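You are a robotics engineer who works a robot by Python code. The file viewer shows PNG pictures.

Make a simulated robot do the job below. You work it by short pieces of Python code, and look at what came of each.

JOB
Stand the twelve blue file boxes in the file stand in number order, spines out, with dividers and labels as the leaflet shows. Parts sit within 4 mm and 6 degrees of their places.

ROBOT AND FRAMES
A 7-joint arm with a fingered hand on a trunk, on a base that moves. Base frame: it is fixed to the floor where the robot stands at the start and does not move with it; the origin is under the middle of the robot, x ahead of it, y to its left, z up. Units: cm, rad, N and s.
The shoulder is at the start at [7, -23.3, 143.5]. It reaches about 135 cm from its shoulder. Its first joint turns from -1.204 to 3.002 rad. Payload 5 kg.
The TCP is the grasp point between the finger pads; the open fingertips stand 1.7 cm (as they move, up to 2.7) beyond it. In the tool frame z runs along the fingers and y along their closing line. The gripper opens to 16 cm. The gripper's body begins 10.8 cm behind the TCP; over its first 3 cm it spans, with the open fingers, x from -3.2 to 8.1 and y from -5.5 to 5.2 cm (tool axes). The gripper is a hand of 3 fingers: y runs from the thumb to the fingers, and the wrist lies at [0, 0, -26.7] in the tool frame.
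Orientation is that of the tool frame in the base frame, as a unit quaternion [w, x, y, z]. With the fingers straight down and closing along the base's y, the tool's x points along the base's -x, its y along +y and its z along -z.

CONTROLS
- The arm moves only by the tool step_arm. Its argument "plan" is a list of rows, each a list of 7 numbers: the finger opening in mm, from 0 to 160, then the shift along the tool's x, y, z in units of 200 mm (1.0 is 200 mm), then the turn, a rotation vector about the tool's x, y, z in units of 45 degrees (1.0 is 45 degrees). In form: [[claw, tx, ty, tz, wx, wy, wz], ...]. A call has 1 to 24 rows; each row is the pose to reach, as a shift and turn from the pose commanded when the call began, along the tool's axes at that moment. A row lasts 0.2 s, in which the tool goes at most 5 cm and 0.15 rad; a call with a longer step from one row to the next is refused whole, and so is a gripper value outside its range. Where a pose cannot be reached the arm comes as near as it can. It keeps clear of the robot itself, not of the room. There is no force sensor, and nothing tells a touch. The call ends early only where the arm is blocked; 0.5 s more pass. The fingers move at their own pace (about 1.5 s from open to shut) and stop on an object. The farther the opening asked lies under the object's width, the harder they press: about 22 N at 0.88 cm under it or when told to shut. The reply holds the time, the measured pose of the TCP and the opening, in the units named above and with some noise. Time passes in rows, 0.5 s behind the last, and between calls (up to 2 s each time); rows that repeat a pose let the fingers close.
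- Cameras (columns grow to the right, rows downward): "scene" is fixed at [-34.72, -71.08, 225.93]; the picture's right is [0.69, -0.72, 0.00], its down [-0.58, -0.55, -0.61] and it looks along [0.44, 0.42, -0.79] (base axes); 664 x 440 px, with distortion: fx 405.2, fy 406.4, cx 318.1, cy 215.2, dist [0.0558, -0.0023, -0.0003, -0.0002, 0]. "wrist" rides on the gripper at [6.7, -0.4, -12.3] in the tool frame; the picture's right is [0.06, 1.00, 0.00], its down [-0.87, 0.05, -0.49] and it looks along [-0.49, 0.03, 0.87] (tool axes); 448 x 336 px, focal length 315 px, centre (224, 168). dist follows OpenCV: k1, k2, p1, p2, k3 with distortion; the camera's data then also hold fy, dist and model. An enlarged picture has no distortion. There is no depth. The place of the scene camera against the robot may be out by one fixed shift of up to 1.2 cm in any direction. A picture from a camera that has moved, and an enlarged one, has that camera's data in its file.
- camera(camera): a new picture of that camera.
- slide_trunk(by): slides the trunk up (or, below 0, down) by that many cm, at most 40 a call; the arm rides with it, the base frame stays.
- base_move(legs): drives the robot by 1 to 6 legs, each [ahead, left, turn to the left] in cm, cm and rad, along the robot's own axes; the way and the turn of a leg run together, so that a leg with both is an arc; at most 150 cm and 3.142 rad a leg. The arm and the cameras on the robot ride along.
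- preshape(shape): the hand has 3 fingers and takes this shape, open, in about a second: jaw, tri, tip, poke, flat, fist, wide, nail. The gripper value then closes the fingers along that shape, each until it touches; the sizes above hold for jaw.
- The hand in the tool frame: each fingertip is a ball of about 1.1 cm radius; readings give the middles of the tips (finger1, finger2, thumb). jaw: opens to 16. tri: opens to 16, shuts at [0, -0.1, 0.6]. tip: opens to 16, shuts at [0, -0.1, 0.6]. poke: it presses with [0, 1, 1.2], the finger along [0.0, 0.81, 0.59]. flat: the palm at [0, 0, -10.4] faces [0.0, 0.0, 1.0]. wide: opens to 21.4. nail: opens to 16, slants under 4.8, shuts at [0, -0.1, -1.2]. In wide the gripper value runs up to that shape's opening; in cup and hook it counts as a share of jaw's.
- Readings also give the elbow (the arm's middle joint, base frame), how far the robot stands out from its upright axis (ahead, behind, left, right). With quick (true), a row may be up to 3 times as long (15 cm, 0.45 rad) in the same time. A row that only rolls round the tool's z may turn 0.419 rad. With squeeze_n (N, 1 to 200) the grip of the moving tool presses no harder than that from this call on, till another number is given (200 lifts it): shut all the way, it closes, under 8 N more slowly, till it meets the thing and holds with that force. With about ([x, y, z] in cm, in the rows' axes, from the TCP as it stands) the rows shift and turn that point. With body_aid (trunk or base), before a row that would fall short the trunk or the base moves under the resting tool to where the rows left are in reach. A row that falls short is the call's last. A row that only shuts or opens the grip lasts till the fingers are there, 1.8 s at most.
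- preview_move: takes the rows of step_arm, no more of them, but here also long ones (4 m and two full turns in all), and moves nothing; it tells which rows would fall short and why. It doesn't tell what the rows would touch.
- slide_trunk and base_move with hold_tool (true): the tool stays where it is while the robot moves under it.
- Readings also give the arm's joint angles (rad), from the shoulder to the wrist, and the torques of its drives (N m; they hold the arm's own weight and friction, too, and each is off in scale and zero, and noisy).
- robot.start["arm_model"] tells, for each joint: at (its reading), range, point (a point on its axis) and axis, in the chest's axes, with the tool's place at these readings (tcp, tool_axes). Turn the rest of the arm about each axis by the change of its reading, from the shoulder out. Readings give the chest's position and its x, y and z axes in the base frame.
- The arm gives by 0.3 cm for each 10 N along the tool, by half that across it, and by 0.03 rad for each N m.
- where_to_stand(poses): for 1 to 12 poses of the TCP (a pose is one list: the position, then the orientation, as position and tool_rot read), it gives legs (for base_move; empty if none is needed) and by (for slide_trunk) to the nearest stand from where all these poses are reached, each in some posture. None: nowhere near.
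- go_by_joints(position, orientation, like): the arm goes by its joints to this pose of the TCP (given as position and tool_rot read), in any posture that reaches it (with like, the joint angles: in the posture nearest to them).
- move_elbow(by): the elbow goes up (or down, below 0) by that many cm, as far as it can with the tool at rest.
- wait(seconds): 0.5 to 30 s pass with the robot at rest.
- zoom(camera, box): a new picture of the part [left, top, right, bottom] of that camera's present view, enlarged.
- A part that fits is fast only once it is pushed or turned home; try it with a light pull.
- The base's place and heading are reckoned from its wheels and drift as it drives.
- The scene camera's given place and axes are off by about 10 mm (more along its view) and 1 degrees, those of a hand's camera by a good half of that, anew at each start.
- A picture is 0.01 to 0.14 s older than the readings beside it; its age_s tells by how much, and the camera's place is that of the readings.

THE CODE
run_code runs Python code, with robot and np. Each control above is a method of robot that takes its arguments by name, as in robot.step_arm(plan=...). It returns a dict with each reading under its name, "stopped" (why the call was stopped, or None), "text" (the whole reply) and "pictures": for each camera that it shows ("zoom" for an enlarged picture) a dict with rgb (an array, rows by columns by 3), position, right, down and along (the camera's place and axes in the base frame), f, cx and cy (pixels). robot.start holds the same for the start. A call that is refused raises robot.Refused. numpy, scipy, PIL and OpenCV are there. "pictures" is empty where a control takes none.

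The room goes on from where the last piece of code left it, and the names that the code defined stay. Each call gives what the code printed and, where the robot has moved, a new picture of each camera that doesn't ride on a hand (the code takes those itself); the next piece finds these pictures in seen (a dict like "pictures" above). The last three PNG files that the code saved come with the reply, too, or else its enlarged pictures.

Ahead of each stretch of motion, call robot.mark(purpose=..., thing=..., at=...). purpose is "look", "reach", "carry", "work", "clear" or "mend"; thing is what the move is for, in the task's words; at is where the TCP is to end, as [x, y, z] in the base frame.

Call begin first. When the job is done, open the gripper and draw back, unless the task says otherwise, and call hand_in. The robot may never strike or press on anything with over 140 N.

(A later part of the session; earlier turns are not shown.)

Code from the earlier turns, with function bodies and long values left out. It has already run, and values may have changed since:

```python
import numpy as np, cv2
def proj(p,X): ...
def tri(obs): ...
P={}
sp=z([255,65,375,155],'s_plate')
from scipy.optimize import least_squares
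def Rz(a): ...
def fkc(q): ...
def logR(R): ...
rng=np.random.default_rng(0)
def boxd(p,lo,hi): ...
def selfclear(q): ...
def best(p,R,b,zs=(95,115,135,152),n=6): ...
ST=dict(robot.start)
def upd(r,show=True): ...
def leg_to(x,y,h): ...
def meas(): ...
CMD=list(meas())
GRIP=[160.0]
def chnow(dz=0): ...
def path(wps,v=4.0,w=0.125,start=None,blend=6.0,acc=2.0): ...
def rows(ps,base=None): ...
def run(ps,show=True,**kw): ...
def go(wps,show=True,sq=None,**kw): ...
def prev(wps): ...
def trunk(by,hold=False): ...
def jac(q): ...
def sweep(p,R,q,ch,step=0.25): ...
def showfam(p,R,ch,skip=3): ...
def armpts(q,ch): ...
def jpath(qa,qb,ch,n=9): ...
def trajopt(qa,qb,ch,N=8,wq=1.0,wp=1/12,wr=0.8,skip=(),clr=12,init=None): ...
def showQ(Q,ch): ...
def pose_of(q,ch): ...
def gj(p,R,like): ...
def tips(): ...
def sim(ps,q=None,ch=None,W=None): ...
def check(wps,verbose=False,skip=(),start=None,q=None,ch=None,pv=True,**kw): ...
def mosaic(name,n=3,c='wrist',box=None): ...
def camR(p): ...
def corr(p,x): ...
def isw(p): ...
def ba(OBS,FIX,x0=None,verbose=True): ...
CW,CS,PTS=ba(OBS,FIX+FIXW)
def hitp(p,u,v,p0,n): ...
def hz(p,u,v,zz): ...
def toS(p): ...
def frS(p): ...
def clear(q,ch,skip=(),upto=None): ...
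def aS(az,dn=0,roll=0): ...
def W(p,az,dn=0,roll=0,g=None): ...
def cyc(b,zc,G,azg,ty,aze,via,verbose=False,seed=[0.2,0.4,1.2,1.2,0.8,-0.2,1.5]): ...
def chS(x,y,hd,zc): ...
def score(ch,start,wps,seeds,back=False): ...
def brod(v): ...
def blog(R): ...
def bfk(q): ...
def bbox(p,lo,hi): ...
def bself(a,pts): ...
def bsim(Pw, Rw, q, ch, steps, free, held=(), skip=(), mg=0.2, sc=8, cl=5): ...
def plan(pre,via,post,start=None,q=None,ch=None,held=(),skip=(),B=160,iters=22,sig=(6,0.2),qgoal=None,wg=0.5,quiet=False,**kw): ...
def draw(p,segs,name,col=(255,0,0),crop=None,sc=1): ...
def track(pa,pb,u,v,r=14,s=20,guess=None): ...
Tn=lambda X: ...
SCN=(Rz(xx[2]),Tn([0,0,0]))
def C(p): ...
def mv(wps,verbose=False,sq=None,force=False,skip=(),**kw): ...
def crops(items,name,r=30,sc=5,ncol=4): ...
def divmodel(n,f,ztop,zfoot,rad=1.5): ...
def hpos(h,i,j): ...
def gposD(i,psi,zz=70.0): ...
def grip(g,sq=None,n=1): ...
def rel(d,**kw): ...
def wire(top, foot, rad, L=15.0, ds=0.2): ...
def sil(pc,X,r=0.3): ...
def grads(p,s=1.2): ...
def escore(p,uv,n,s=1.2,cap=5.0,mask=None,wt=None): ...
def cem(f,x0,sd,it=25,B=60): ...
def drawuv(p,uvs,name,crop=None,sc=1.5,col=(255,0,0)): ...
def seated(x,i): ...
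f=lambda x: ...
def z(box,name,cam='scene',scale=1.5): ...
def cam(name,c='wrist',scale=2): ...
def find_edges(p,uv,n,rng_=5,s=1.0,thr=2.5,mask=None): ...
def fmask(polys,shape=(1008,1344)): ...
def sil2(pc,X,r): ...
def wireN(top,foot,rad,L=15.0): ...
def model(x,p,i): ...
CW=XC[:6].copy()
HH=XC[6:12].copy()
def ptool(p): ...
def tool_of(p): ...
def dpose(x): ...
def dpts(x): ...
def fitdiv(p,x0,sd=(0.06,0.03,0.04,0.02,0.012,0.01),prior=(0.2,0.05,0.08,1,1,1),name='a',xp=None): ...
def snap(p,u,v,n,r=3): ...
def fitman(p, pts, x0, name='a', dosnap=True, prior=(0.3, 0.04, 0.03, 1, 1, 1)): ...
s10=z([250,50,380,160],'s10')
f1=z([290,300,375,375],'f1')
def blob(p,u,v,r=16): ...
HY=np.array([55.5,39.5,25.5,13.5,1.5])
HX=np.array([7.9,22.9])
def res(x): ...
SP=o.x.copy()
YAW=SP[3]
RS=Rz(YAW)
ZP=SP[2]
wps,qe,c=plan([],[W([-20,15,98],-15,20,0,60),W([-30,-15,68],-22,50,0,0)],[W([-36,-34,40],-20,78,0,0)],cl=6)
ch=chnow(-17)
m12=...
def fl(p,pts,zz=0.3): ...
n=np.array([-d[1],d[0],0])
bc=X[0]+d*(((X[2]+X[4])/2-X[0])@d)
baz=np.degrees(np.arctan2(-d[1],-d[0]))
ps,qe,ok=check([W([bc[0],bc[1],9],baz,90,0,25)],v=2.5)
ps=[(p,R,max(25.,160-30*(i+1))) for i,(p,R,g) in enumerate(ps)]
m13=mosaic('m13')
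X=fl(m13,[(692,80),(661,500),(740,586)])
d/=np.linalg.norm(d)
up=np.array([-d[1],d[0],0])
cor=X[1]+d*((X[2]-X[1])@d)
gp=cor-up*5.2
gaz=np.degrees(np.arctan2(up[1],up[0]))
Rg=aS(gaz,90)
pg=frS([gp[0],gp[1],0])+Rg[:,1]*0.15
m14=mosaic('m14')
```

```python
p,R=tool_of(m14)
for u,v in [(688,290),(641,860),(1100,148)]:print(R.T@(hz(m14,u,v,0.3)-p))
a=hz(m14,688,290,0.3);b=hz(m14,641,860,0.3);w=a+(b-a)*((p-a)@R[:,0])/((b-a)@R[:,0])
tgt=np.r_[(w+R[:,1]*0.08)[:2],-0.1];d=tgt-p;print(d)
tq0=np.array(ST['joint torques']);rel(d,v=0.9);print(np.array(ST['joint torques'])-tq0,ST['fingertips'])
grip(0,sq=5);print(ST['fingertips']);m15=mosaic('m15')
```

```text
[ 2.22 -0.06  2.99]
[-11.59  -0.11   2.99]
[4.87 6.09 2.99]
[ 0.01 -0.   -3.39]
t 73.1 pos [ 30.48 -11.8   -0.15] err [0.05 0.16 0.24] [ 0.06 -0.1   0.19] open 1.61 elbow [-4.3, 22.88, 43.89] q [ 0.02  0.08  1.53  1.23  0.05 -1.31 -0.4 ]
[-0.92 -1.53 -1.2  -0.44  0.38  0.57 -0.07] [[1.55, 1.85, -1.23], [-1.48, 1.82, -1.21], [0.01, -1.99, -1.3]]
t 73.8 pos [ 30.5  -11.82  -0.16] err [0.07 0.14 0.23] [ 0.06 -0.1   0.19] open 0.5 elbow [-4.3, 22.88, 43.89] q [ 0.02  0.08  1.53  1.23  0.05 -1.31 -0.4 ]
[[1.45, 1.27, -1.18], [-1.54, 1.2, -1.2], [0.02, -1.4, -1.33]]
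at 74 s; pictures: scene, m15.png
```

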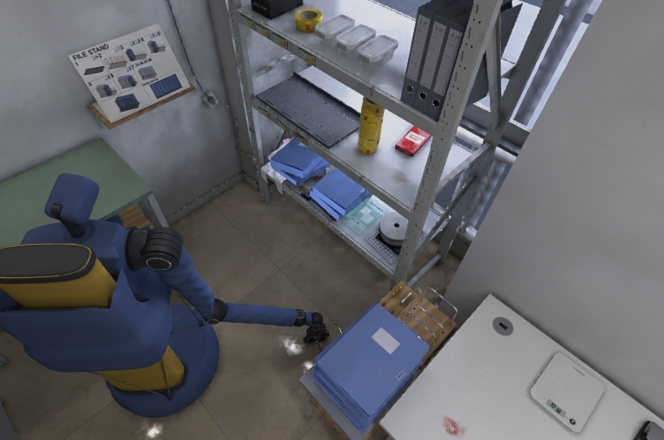

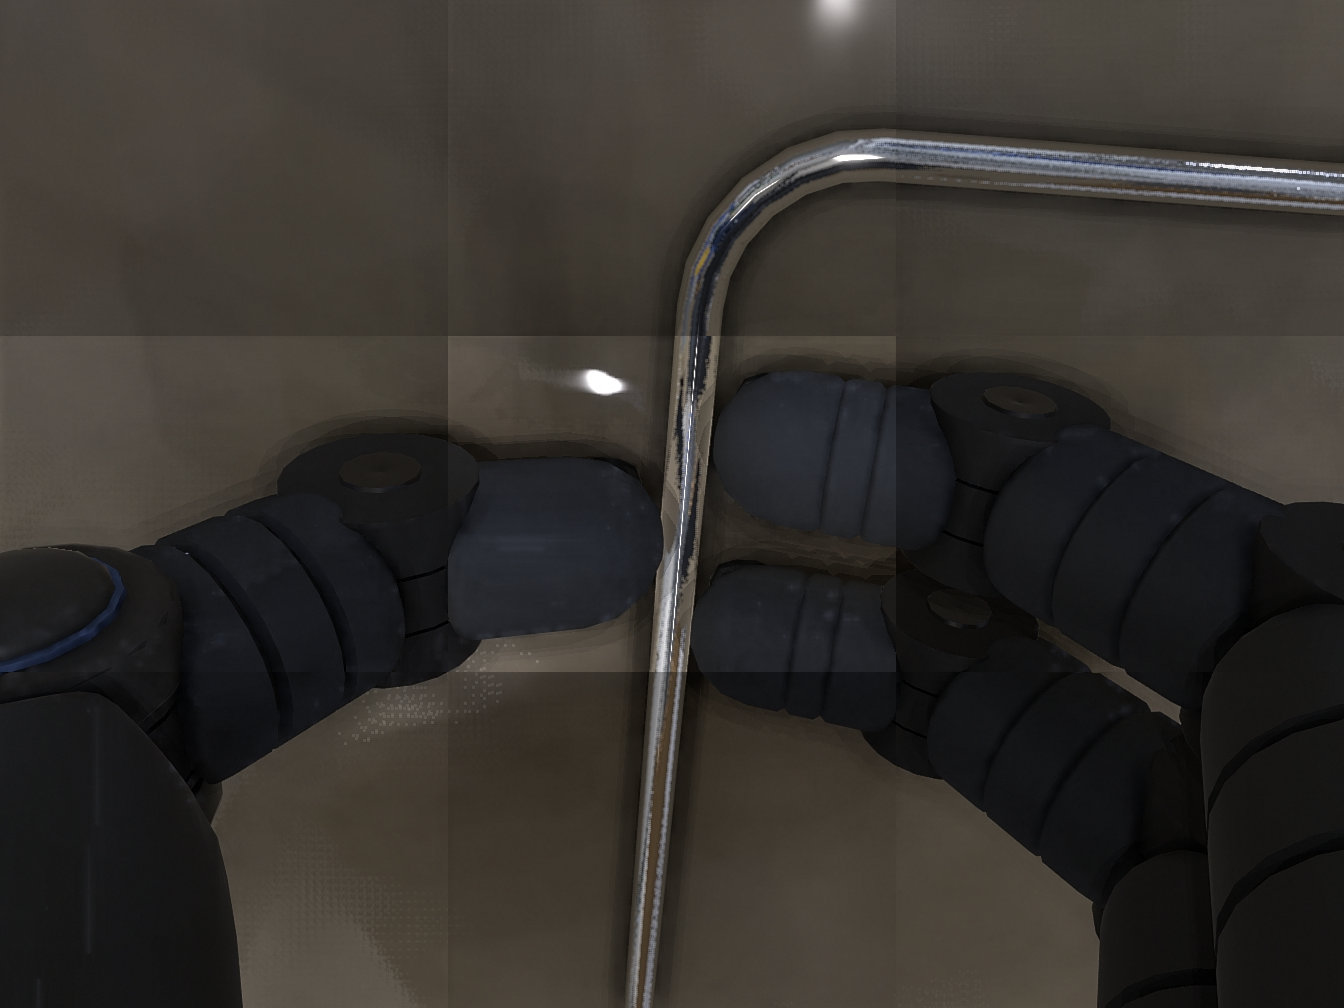

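```python
print(tri([(C(m14),820,127),(C(m15),858,157)]),tri([(C(m14),692,215),(C(m15),703,262)]))
for zz in (0,0.3,0.6):
    print(zz,[((hz(m,u,v,zz)-w)@R[:,0]).round(2) for m,u,v in[(m13,661,500),(m14,1100,148),(m15,1100,171)]])
tq0=np.array(ST['joint torques'])
run([(CMD[0]-[0,0,0.15],CMD[1],0.)]*3);print(np.array(ST['joint torques'])-tq0,ST['fingertips'])
rel([0,0,2.5],v=0.8);print(ST['fingertips']);m16=mosaic('m16');z([295,300,355,360],'b')
```

```text
(array([34.51, -8.72, -3.23]), [0.08, 0.08]) (array([31.86, -8.76, -0.57]), [0.07, 0.07])
0 [np.float64(4.9), np.float64(4.83), np.float64(4.8)]
0.3 [np.float64(4.91), np.float64(4.87), np.float64(4.84)]
0.6 [np.float64(4.92), np.float64(4.91), np.float64(4.89)]
t 74.6 pos [ 30.51 -11.84  -0.2 ] err [0.08 0.12 0.34] [-0.    0.    0.19] open 0.05 elbow [-4.29, 22.58, 43.99] q [ 0.02  0.08  1.53  1.23  0.05 -1.3  -0.4 ]
[-1.09 -0.59 -1.15 -2.1  -0.08  0.28 -0.26] [[1.52, 0.96, -1.21], [-1.43, 0.91, -1.18], [-0.01, -1.3, -1.39]]
t 76.1 pos [ 30.6  -11.85   2.13] err [0.17 0.11 0.17] [ 0.06 -0.1   0.19] open 0.0 elbow [-5.18, 23.07, 44.03] q [ 0.02  0.07  1.52  1.29  0.05 -1.35 -0.4 ]
[[1.52, 0.96, -1.21], [-1.57, 0.79, -1.22], [-0.02, -1.18, -1.27]]
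at 76 s; pictures: scene, m16.png, b.png
```

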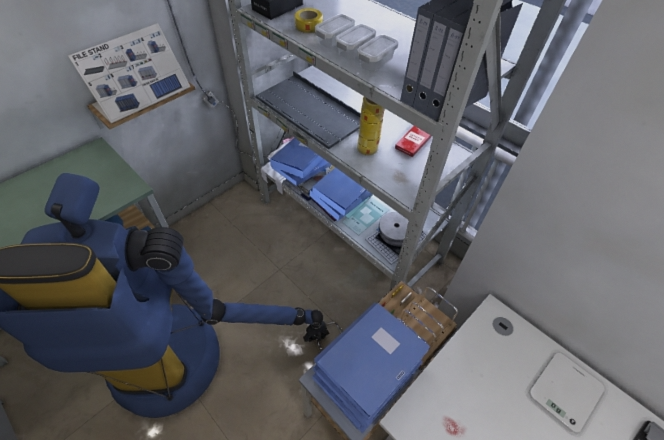

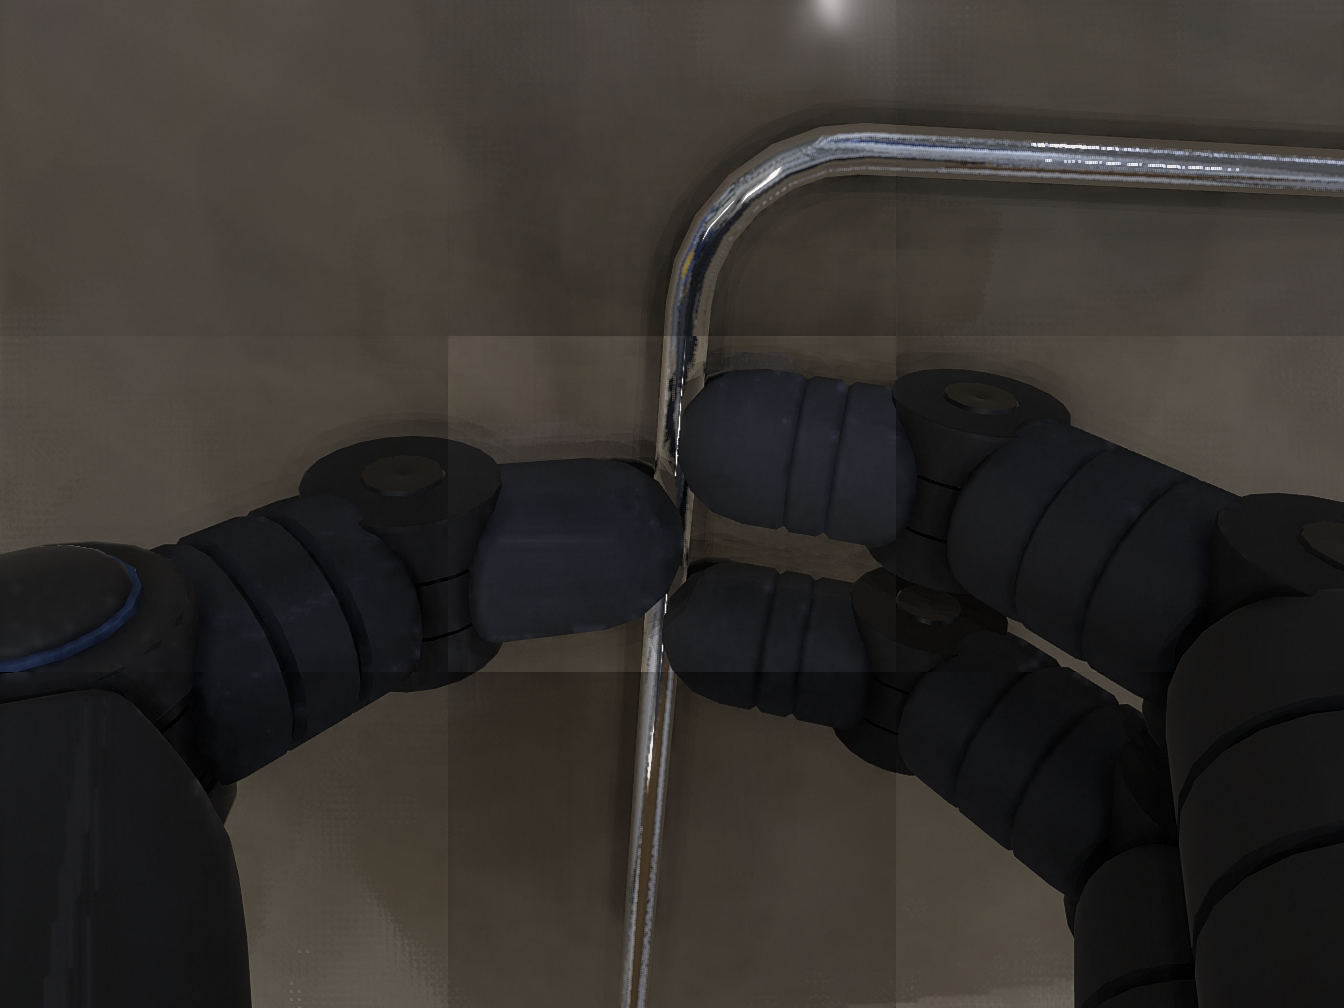

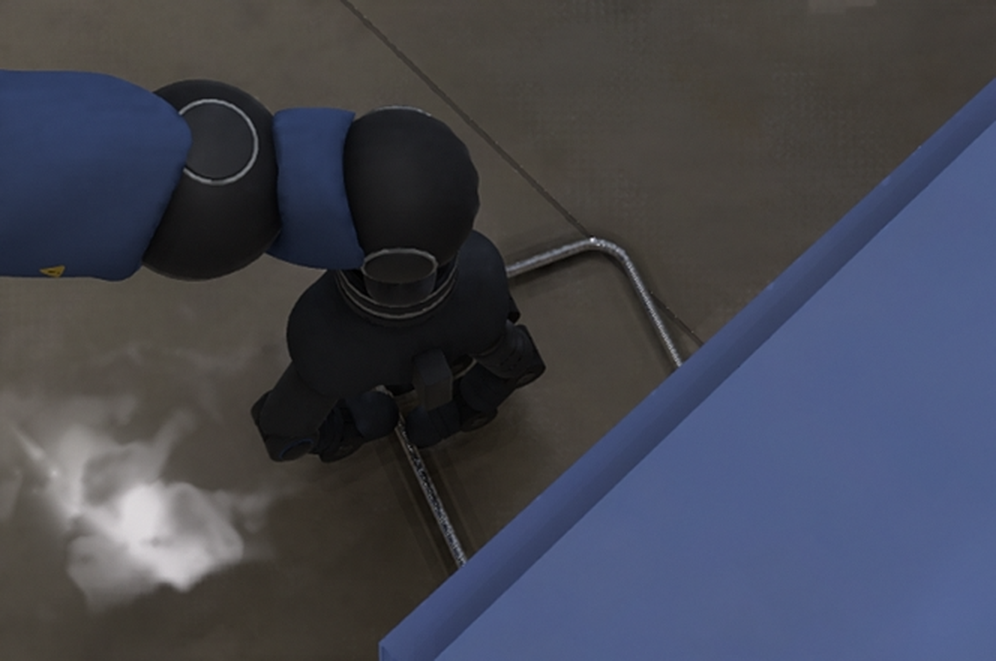

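```python
p0,R0=CMD[0].copy(),CMD[1].copy()
go([(p0+[0,0,5]+R0[:,1]*1.8,R0),(p0+[0,0,10]+R0[:,1]*6,R0),(p0+[0,0,14.5]+R0[:,1]*9,R0)],v=1.0,blend=3)
print(ST['fingertips']);m17=mosaic('m17');z([295,285,365,360],'b')
```

```text
t 80.5 pos [ 38.79 -15.58  16.66] err [0.18 0.12 0.2 ] [ 0.06 -0.1   0.19] open 0.0 elbow [-0.59, 18.89, 45.03] q [ 0.02  0.18  1.46  1.44  0.07 -1.61 -0.36]
[[1.47, 0.72, -1.09], [-1.51, 0.69, -1.25], [0.1, -1.01, -1.28]]
at 81 s; pictures: scene, m17.png, b.png
```

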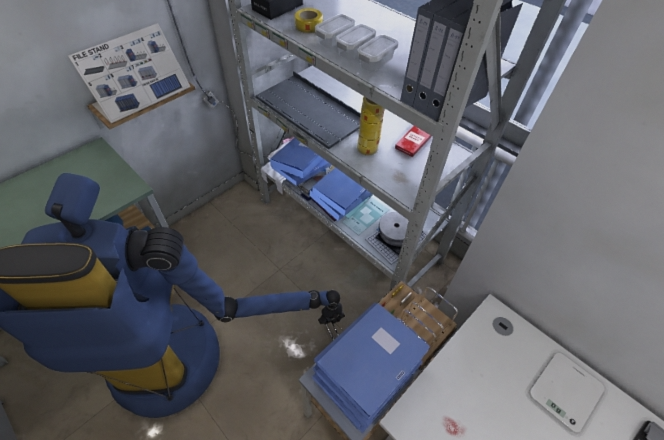

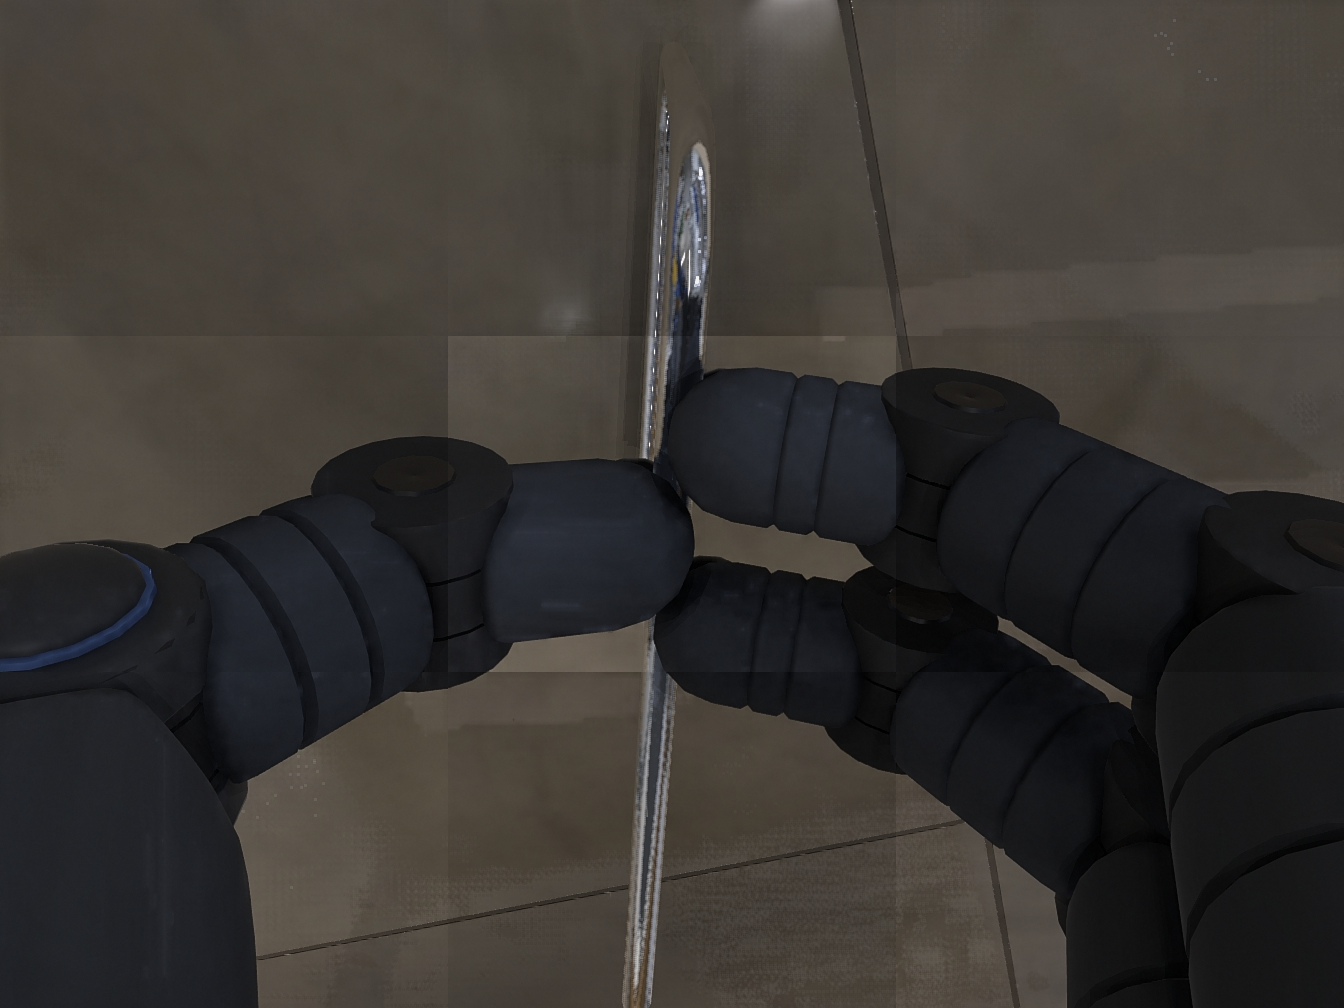

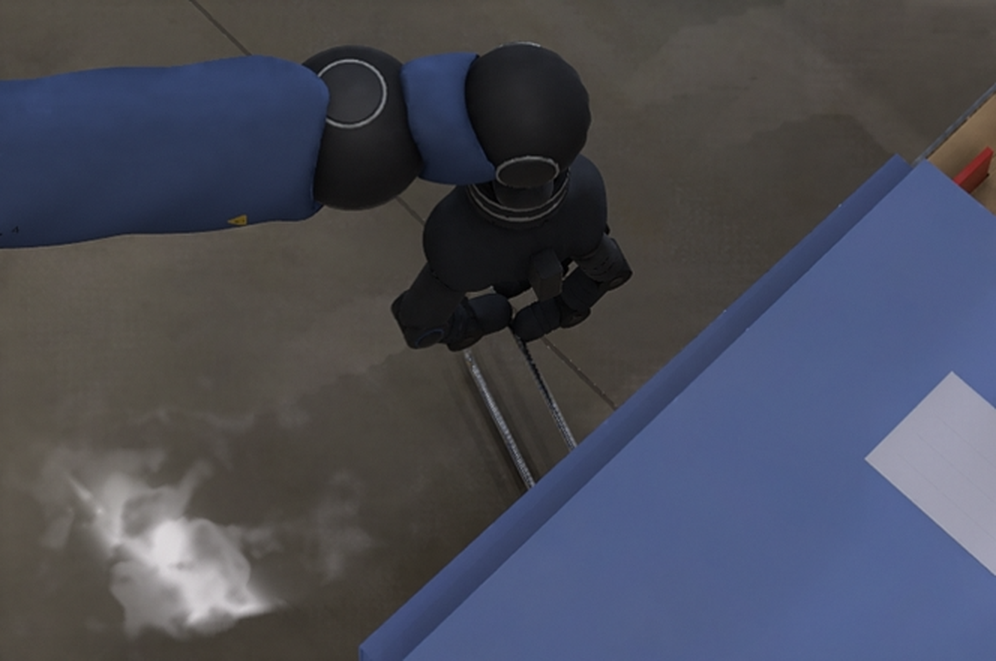

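```python
grip(0,sq=20,n=2);print(ST['fingertips']);a=cam('t0',scale=3)
pS=toS(CMD[0])
ps,qe,ok=check([W([pS[0]+2,pS[1]+4,21],10,88),W([pS[0]+6,pS[1]+8,22],-5,45)],True,v=2.5,w=0.09)
if ok:
    run(ps);print(ST['fingertips']);b=cam('t1',scale=3);z([295,255,385,345],'b')
```

```text
t 81.4 pos [ 38.77 -15.56  16.64] err [0.16 0.14 0.18] [ 0.06 -0.1   0.19] open 0.0 elbow [-0.59, 18.89, 45.03] q [ 0.02  0.18  1.46  1.44  0.07 -1.61 -0.36]
[[1.47, 0.72, -1.09], [-1.56, 0.67, -1.14], [0.1, -1.01, -1.28]]
0 [ 39. -16.  17.] [ 0.02  0.19  1.45  1.41  0.09 -1.6  -0.34] e 0.00 self 8.9 elb [-0. 19. 45.] clr 14 stool 13
3 [ 39. -15.  18.] [ 0.02  0.19  1.42  1.43  0.21 -1.62 -0.19] e 0.00 self 8.8 elb [-0. 19. 45.] clr 15 stool 13
6 [ 40. -14.  19.] [ 0.03  0.19  1.39  1.45  0.34 -1.64 -0.02] e 0.00 self 8.8 elb [-0. 19. 45.] clr 16 stool 13
9 [ 40. -13.  20.] [ 0.02  0.19  1.34  1.48  0.47 -1.66  0.15] e 0.00 self 8.8 elb [-0. 19. 45.] clr 17 stool 13
12 [ 41. -12.  21.] [ 0.06  0.16  1.37  1.52  0.56 -1.62  0.26] e 0.00 self 8.3 elb [ 0. 22. 45.] clr 18 stool 13
15 [ 42. -11.  21.] [ 0.25  0.09  1.59  1.6   0.53 -1.47  0.17] e 0.00 self 6.7 elb [ 5. 31. 46.] clr 19 stool 13
18 [44. -9. 22.] [ 0.6   0.11  2.02  1.67  0.25 -1.3  -0.  ] e 0.00 self 7.7 elb [17. 42. 53.] clr 21 stool 14
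21 [45. -8. 22.] [ 0.88  0.29  2.45  1.69 -0.15 -1.25 -0.12] e 0.00 self 12.4 elb [30. 41. 64.] clr 23 stool 14
22 [45. -8. 22.] [ 0.9   0.31  2.49  1.68 -0.19 -1.25 -0.13] e 0.00 self 12.8 elb [31. 41. 65.] clr 23 stool 14
rows 23 min self 6.4 margin 0.08 err 0.000 clr 14 stool 13 qend [ 0.9   0.31  2.49  1.68 -0.19 -1.25 -0.13]
every row is in reach
t 86.5 pos [45.48 -8.08 22.29] err [0.21 0.17 0.29] [-0.31  0.19  0.24] open 0.0 elbow [31.27, 41.35, 65.02] q [ 0.91  0.31  2.48  1.71 -0.2  -1.27 -0.13]
[[1.47, 0.72, -1.09], [-1.56, 0.67, -1.14], [0.1, -1.01, -1.28]]
at 86 s; pictures: scene, t0.png, t1.png, b.png
```

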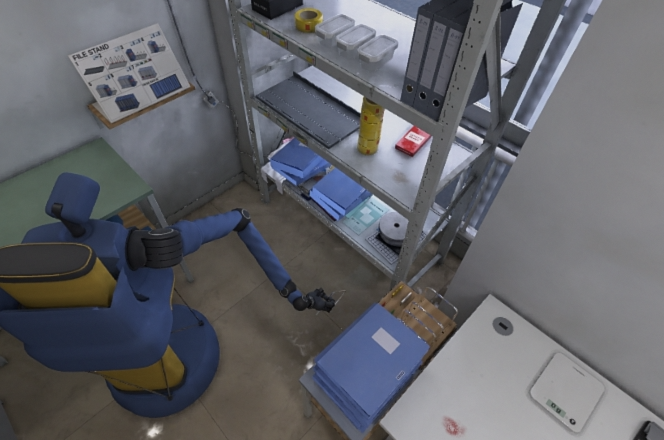

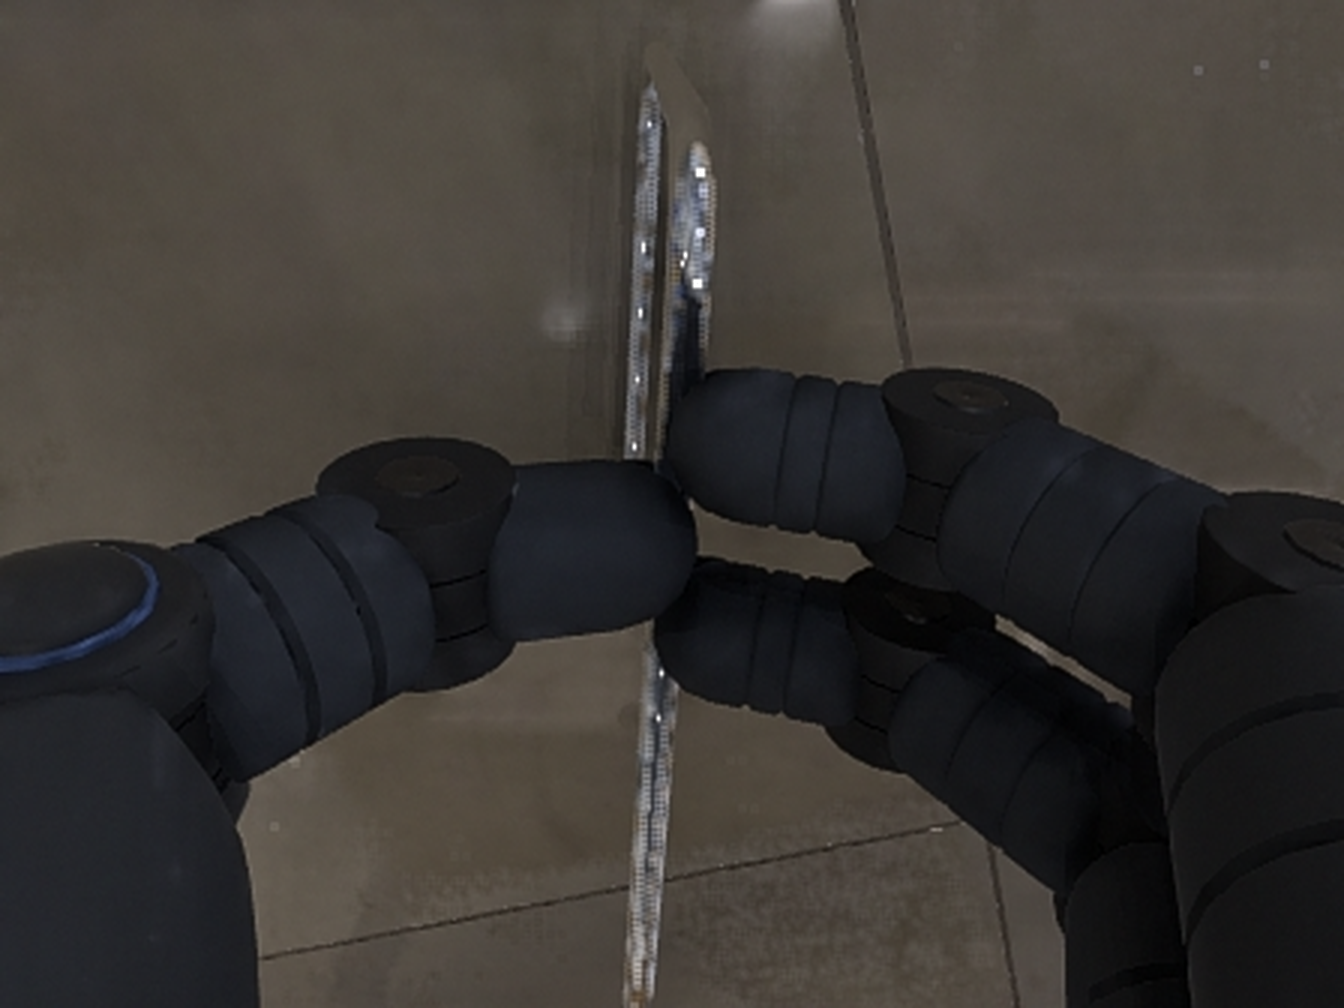

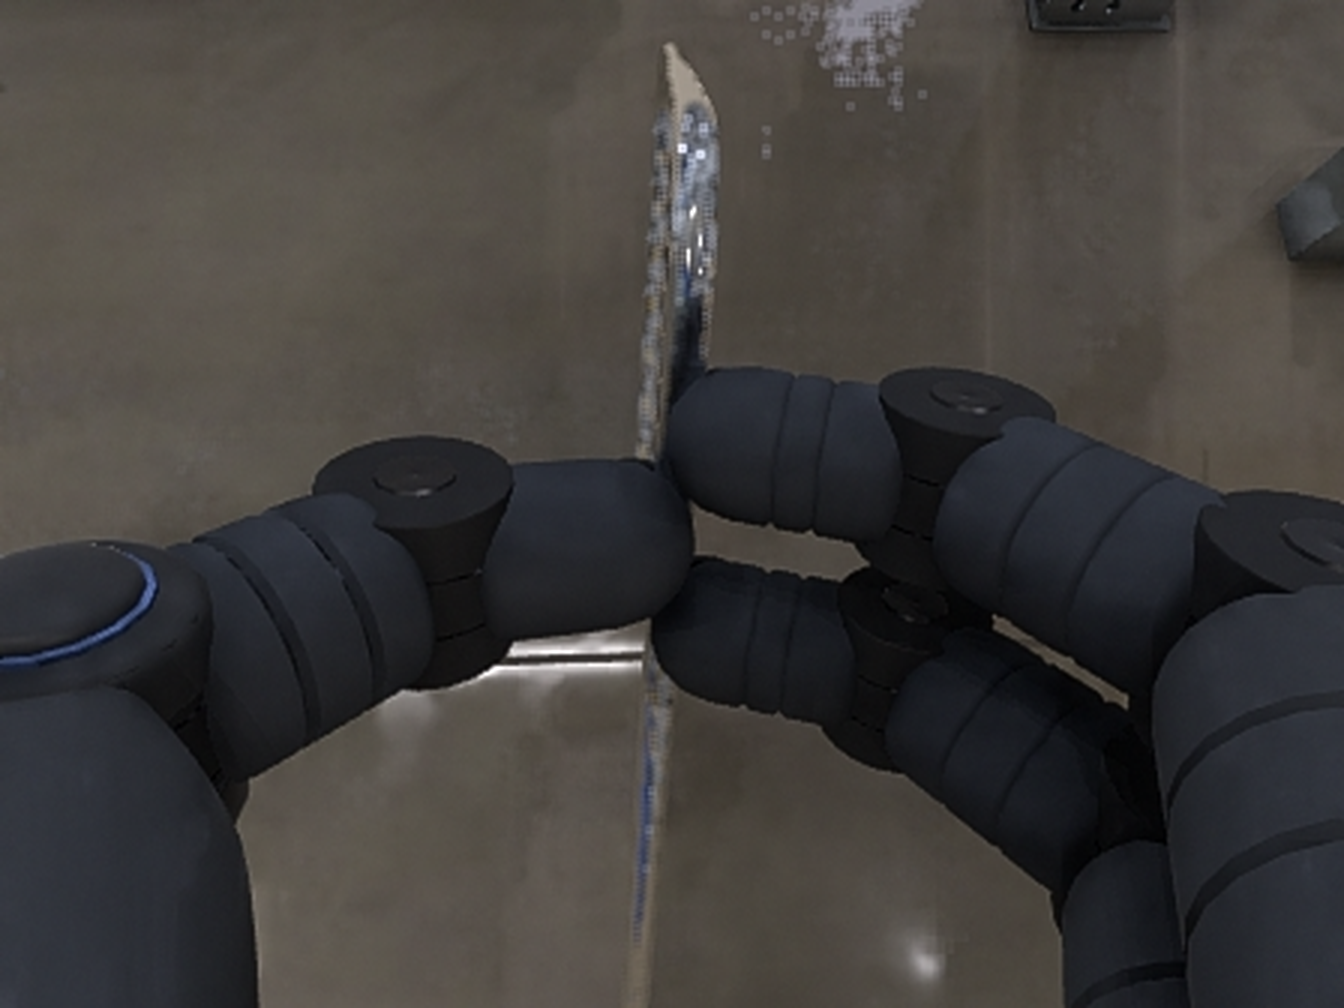

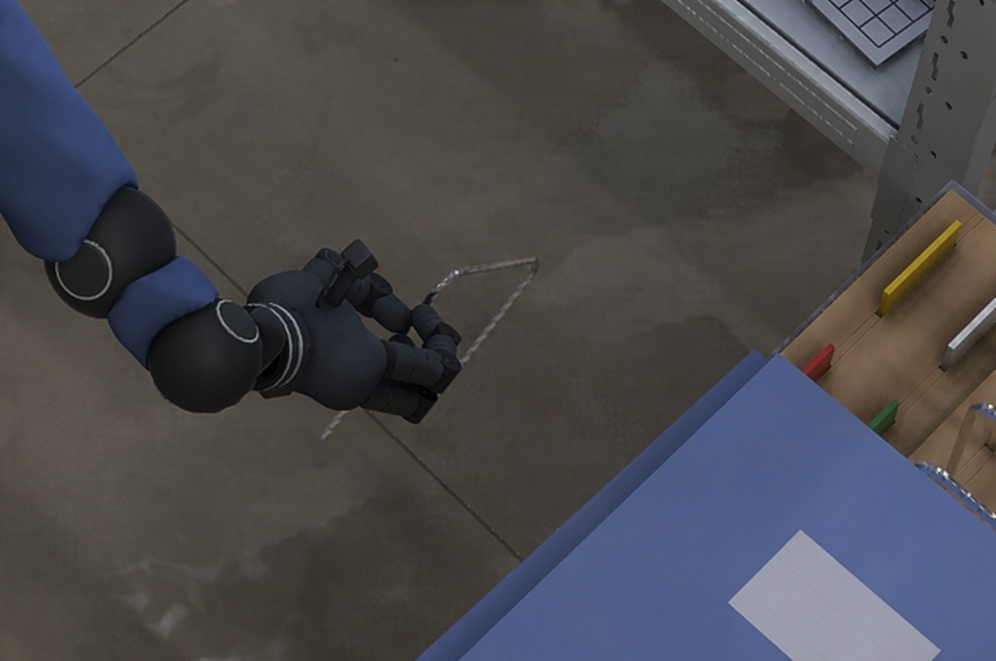

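```python
def plan(pre,via,post,start=None,q=None,ch=None,held=(),skip=(),B=160,iters=22,sig=(6,0.2),qgoal=None,wg=0.5,quiet=False,flat=None,**kw):
    """pre, post: fixed waypoints; via: first guesses that get optimised. flat: only turn about the vertical, and pitch by that share"""
    start=start or tuple(CMD);q=np.array(ST['joint angles'] if q is None else q,float);ch=ch or chnow()
    allw=[start]+pre+via+post;P0=np.array([w[0] for w in allw],float);R0=np.array([w[1] for w in allw]);i0=1+len(pre);k=len(via)
    steps=[int(np.clip(np.ceil(max(np.linalg.norm(P0[i+1]-P0[i])/9,np.linalg.norm(logR(R0[i+1]@R0[i].T))/0.22)),1,8))+(1 if i0-1<=i<i0+k else 0) for i in range(len(allw)-1)]
    free=[i0-1<=i<i0+k for i in range(len(allw)-1)];mu=np.zeros((k,6));sd=np.tile([sig[0]]*3+[sig[1]]*3,(k,1));bestx=(1e9,)
    for it in range(iters if k else 1):
        X=mu+sd*rng.standard_normal((B,k,6));X[0]=mu
        if it:X[1]=bestx[1]
        Pw=np.tile(P0,(B,1,1));Rw=np.tile(R0,(B,1,1,1));Pw[:,i0:i0+k]+=X[...,:3]
        if flat is None:Rw[:,i0:i0+k]=brod(X[...,3:])@Rw[:,i0:i0+k]
        else:Rw[:,i0:i0+k]=brod(X[...,3:]*[0,0,1])@Rw[:,i0:i0+k]@brod(flat*np.tanh(X[...,3:]/0.25)*0.25*[0,1,0])
        c,info,qe=bsim(Pw,Rw,q,ch,steps,free,held,skip,**kw)
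        if qgoal is not None:c=c+wg*((qe-qgoal)**2).sum(1)
        o=np.argsort(c)[:B//8]
        if c[o[0]]<=bestx[0]:bestx=(c[o[0]],X[o[0]],info[o[0]],qe[o[0]],Pw[o[0]],Rw[o[0]])
        sd=0.6*sd+0.4*np.sqrt(((X[o]-mu)**2).mean(0));mu=X[o].mean(0)
    c,x,info,qe,Pw,Rw=bestx
    if not quiet:
        print('cost %.1f margin %.2f self %.1f clr %.1f err %.1f'%(c,*info),'qend',qe.round(2))
        for j in range(k):
            zS=RS.T@Rw[i0+j][:,2];print('  via',toS(Pw[i0+j]).round(0),'az %.0f dn %.0f'%(np.degrees(np.arctan2(zS[1],zS[0])),-np.degrees(np.arcsin(zS[2]))),'y_z %.2f'%Rw[i0+j][2,1])
    return pre+[(Pw[i0+j],Rw[i0+j])+tuple(via[j][2:]) for j in range(k)]+post,qe,c
DIVH=[([-12.2,0,0],0.5),([-12.2,0,15],0.5),([5,0,15],0.5),([-4,0,15],0.5)]
for dz in (20,32):
    ch=chnow(dz);st=(CMD[0]+[0,0,dz],CMD[1])
    wps,qe,c=plan([],[W([-30,-25,dz+45],-15,50),W([-22,0,98],-10,40),W([-14,25,114],0,20)],[W([-5,38,111],0,8),W([7.9,39.5,106],0,2)],start=st,ch=ch,held=DIVH,flat=1,cl=4)
```

```text
cost 2.8 margin 0.18 self 7.2 clr 3.6 err 0.3 qend [ 1.27  1.   -1.45  1.48  0.54 -1.28  2.72]
  via [-23. -33.  62.] az -6 dn 58 y_z 0.00
  via [-21.  -4.  96.] az 7 dn 38 y_z 0.00
  via [-11.  27. 117.] az 12 dn 20 y_z 0.00
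cost 2.5 margin 0.21 self 7.5 clr 3.8 err 0.1 qend [ 0.6   0.32 -0.06  1.37  0.78 -0.53  1.51]
  via [-21. -32.  73.] az -1 dn 60 y_z 0.00
  via [-23. -15.  93.] az 6 dn 49 y_z 0.00
  via [-10.  20. 118.] az 23 dn 29 y_z 0.00
at 86 s; pictures: none, as the robot has not moved
```

```python
robot.mark(purpose='carry',thing='divider, to the second pair of holes from the left',at=list(map(float,frS([8,39.5,103]))))
trunk(27)
wps,qe,c=plan([],[W([-22,-32,70],-3,58),W([-23,-12,94],6,47),W([-12,22,116],18,29)],[W([-5,38,112],2,12),W([7.9,39.5,106],0,2)],held=DIVH,flat=1,cl=4,qgoal=np.array([0.6,0.32,-0.06,1.37,0.78,-0.53,1.5]),wg=0.3)
ps,qe,ok=check(wps[:-1],v=3.2,w=0.08)
cam('t2',scale=3)
if ok and ST['fingertips'][0][1]>0.55:
    run(ps);print(ST['fingertips']);m18=mosaic('m18');z([240,55,350,145],'b')
```

```text
t 90.2 pos [45.41, -8.06, 49.24] open 0.0 elbow [31.78, 40.89, 92.18] q [ 0.92  0.32  2.49  1.71 -0.17 -1.27 -0.17] stop None
cost 2.6 margin 0.23 self 7.6 clr 3.6 err 0.5 qend [ 0.64  0.27  0.02  1.42  0.77 -0.55  1.39]
  via [-23. -32.  71.] az -1 dn 52 y_z -0.00
  via [-23. -26.  93.] az 2 dn 41 y_z 0.00
  via [-11.   9. 119.] az 19 dn 16 y_z 0.00
rows 41 min self 7.3 margin 0.10 err 0.000 clr 21 green 5 qend [ 0.64  0.2  -0.02  1.76  1.14 -0.88  0.92]
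every row is in reach
t 100.3 pos [ 77.14  61.5  112.17] err [-0.31  0.43  0.17] [-0.18  0.02  0.43] open 0.0 elbow [26.25, 40.03, 85.81] q [ 0.65  0.3  -0.15  1.78  1.25 -0.95  0.95]
[[1.47, 0.72, -1.09], [-1.53, 0.7, -1.2], [0.1, -1.01, -1.28]]
at 100 s; pictures: scene, t2.png, m18.png, b.png
```

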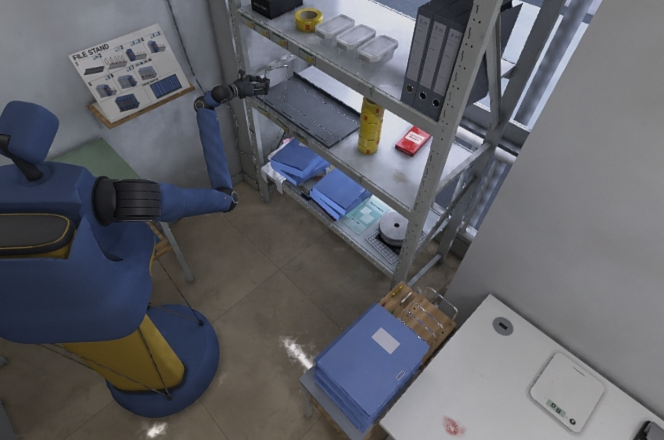

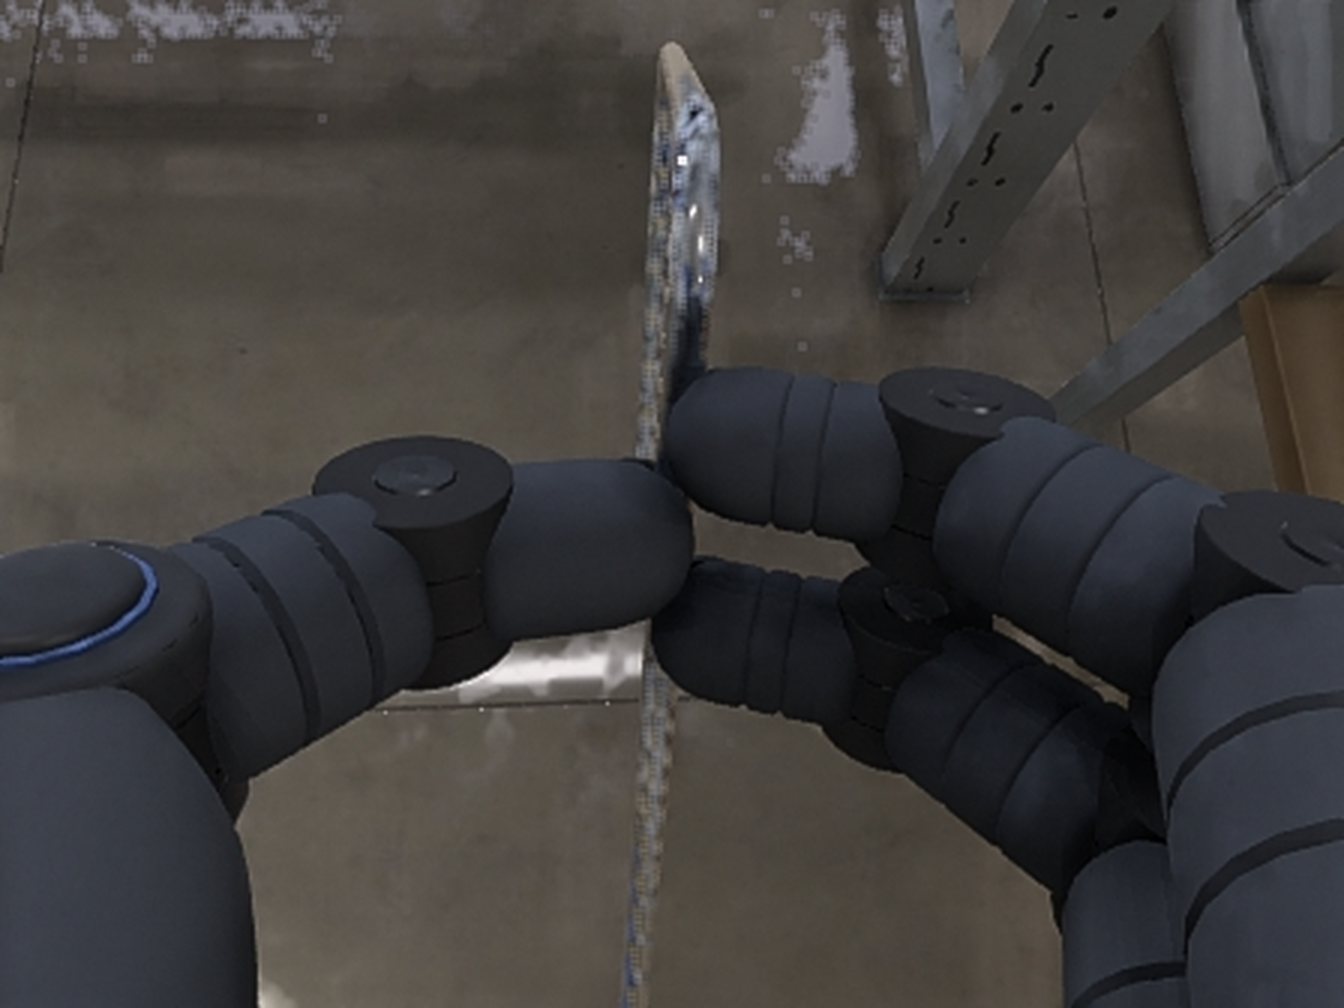

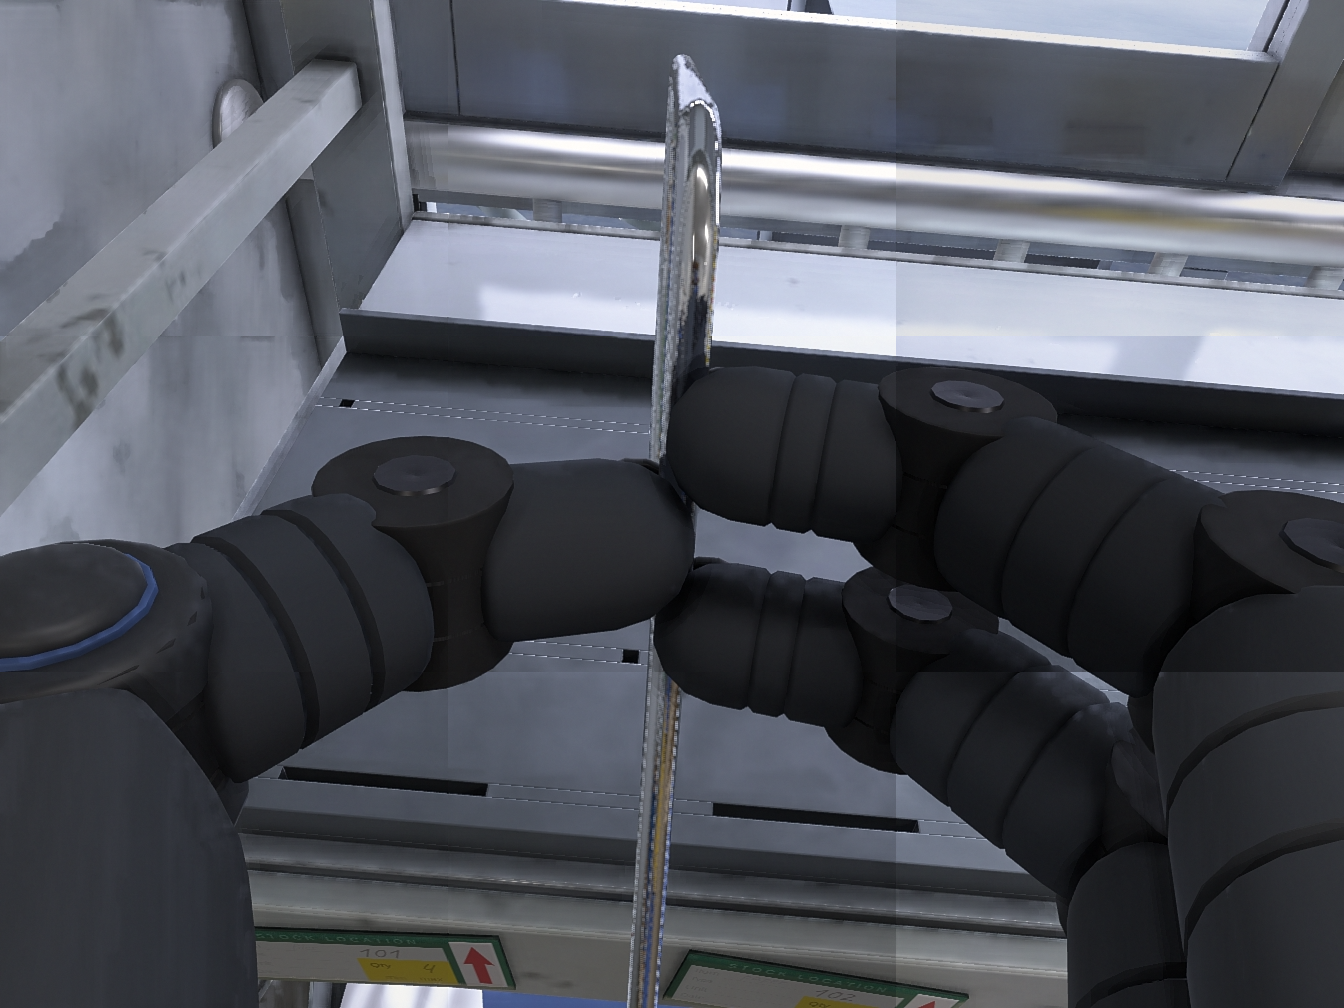

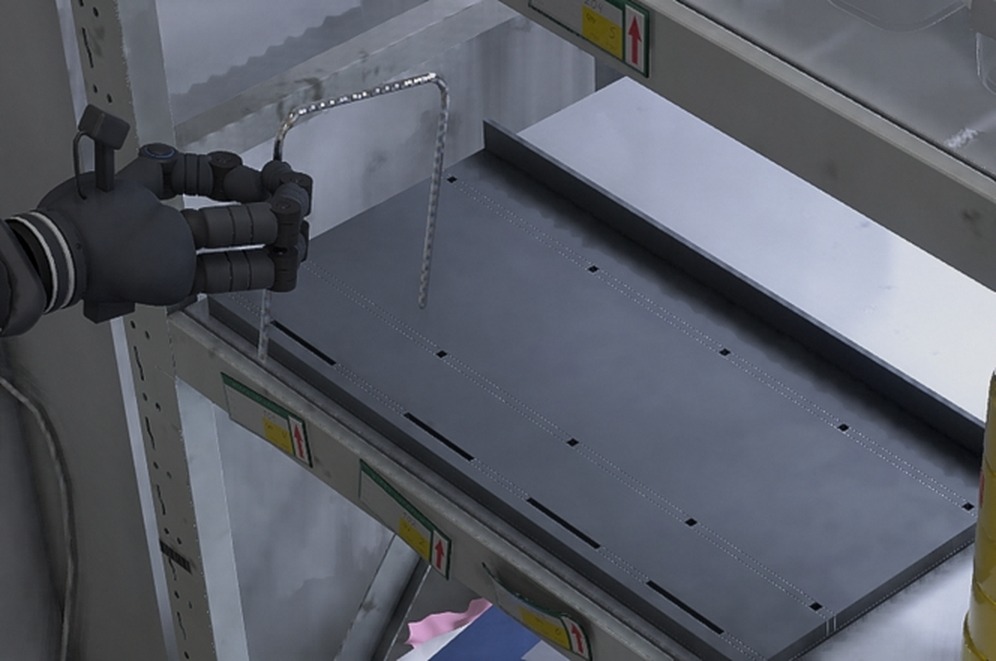

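```python
s18=P['b'];P['s18']=s18
def hole(i,j): return frS([HX[j],HY[i],ZP])
SOB=[]
for p in (s18,s10,sp):
    for i in range(5):
        for j in range(2):
            u,v=proj(C(p),hole(i,j))[0];b=blob(p,u,v,14)
            if b and np.hypot(b[0]-u,b[1]-v)<9 and b[2]<120:SOB.append((p,hole(i,j),b[0],b[1],1.0))
print(len(SOB))
s=P['s_parts']
for i,j,u,v in [(0,0,488,235),(1,0,427,297),(2,0,365,361),(0,1,738,438),(1,1,676,505),(2,1,614,577)]:SOB.append((s,hpos(HH,i,j),u,v,0.3))
SOB+=[(f1,frS([-43.97,-33.85,0.3]),322,274,0.15),(f1,frS([-29.84,-38.89,0.3]),525,187,0.15)]
def res(x): return np.concatenate([(proj(corr(p,x),X)[0]-[u,v])*w for p,X,u,v,w in SOB]+[x/np.array([2,2,2,.05,.05,.05])])
o=least_squares(res,CS,x_scale=[1,1,1,.01,.01,.01]);print(o.x[:3],np.degrees(o.x[3:]),o.fun.round(1))
CS=o.x.copy();SCN_old=SCN
def C(p):
    q=corr(p,CW if isw(p) else CS)
    if p.get('old'):
        Rr,tt=SCN_old;q['position']=Rr@q['position']+tt
        for k in('right','down','along'):q[k]=Rr@q[k]
    return q
zA=z([262,70,312,115],'zA',scale=1.5)
crops([(m18,346,403),(m18,630,656),(m18,487,790),(m18,713,809),(m18,918,826),(m18,681,55),(m18,660,330),(m18,640,990)],'a',r=25)
```

```text
28
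[-0.25  1.28 -0.56] [1.18 1.4  1.82] [-0.2 -0.  -0.6  0.2  0.1 -0.1 -0.6  0.   0.1 -0.1 -0.3  0.1  0.5 -0.1 -0.1  0.1  0.8 -0.2  0.   0.  -0.6  0.3  0.1  0.1 -0.3  0.1  0.3 -0.  -0.2  0.2  0.5
  0.   0.1 -0.   0.6 -0.3 -0.7  0.2  0.1 -0.  -0.5  0.3  0.1 -0.  -0.3  0.1  0.4 -0.2 -0.1  0.2  0.6 -0.1  0.2  0.2  0.8 -0.2  0.1 -0.6 -0.1 -0.2 -0.5 -0.
 -0.6 -0.3 -0.3  0.  -0.5 -0.6 -0.6  0.7  0.3  0.3 -0.1  0.6 -0.3  0.4  0.5  0.6]
at 100 s; pictures: zA.png, a.png
```

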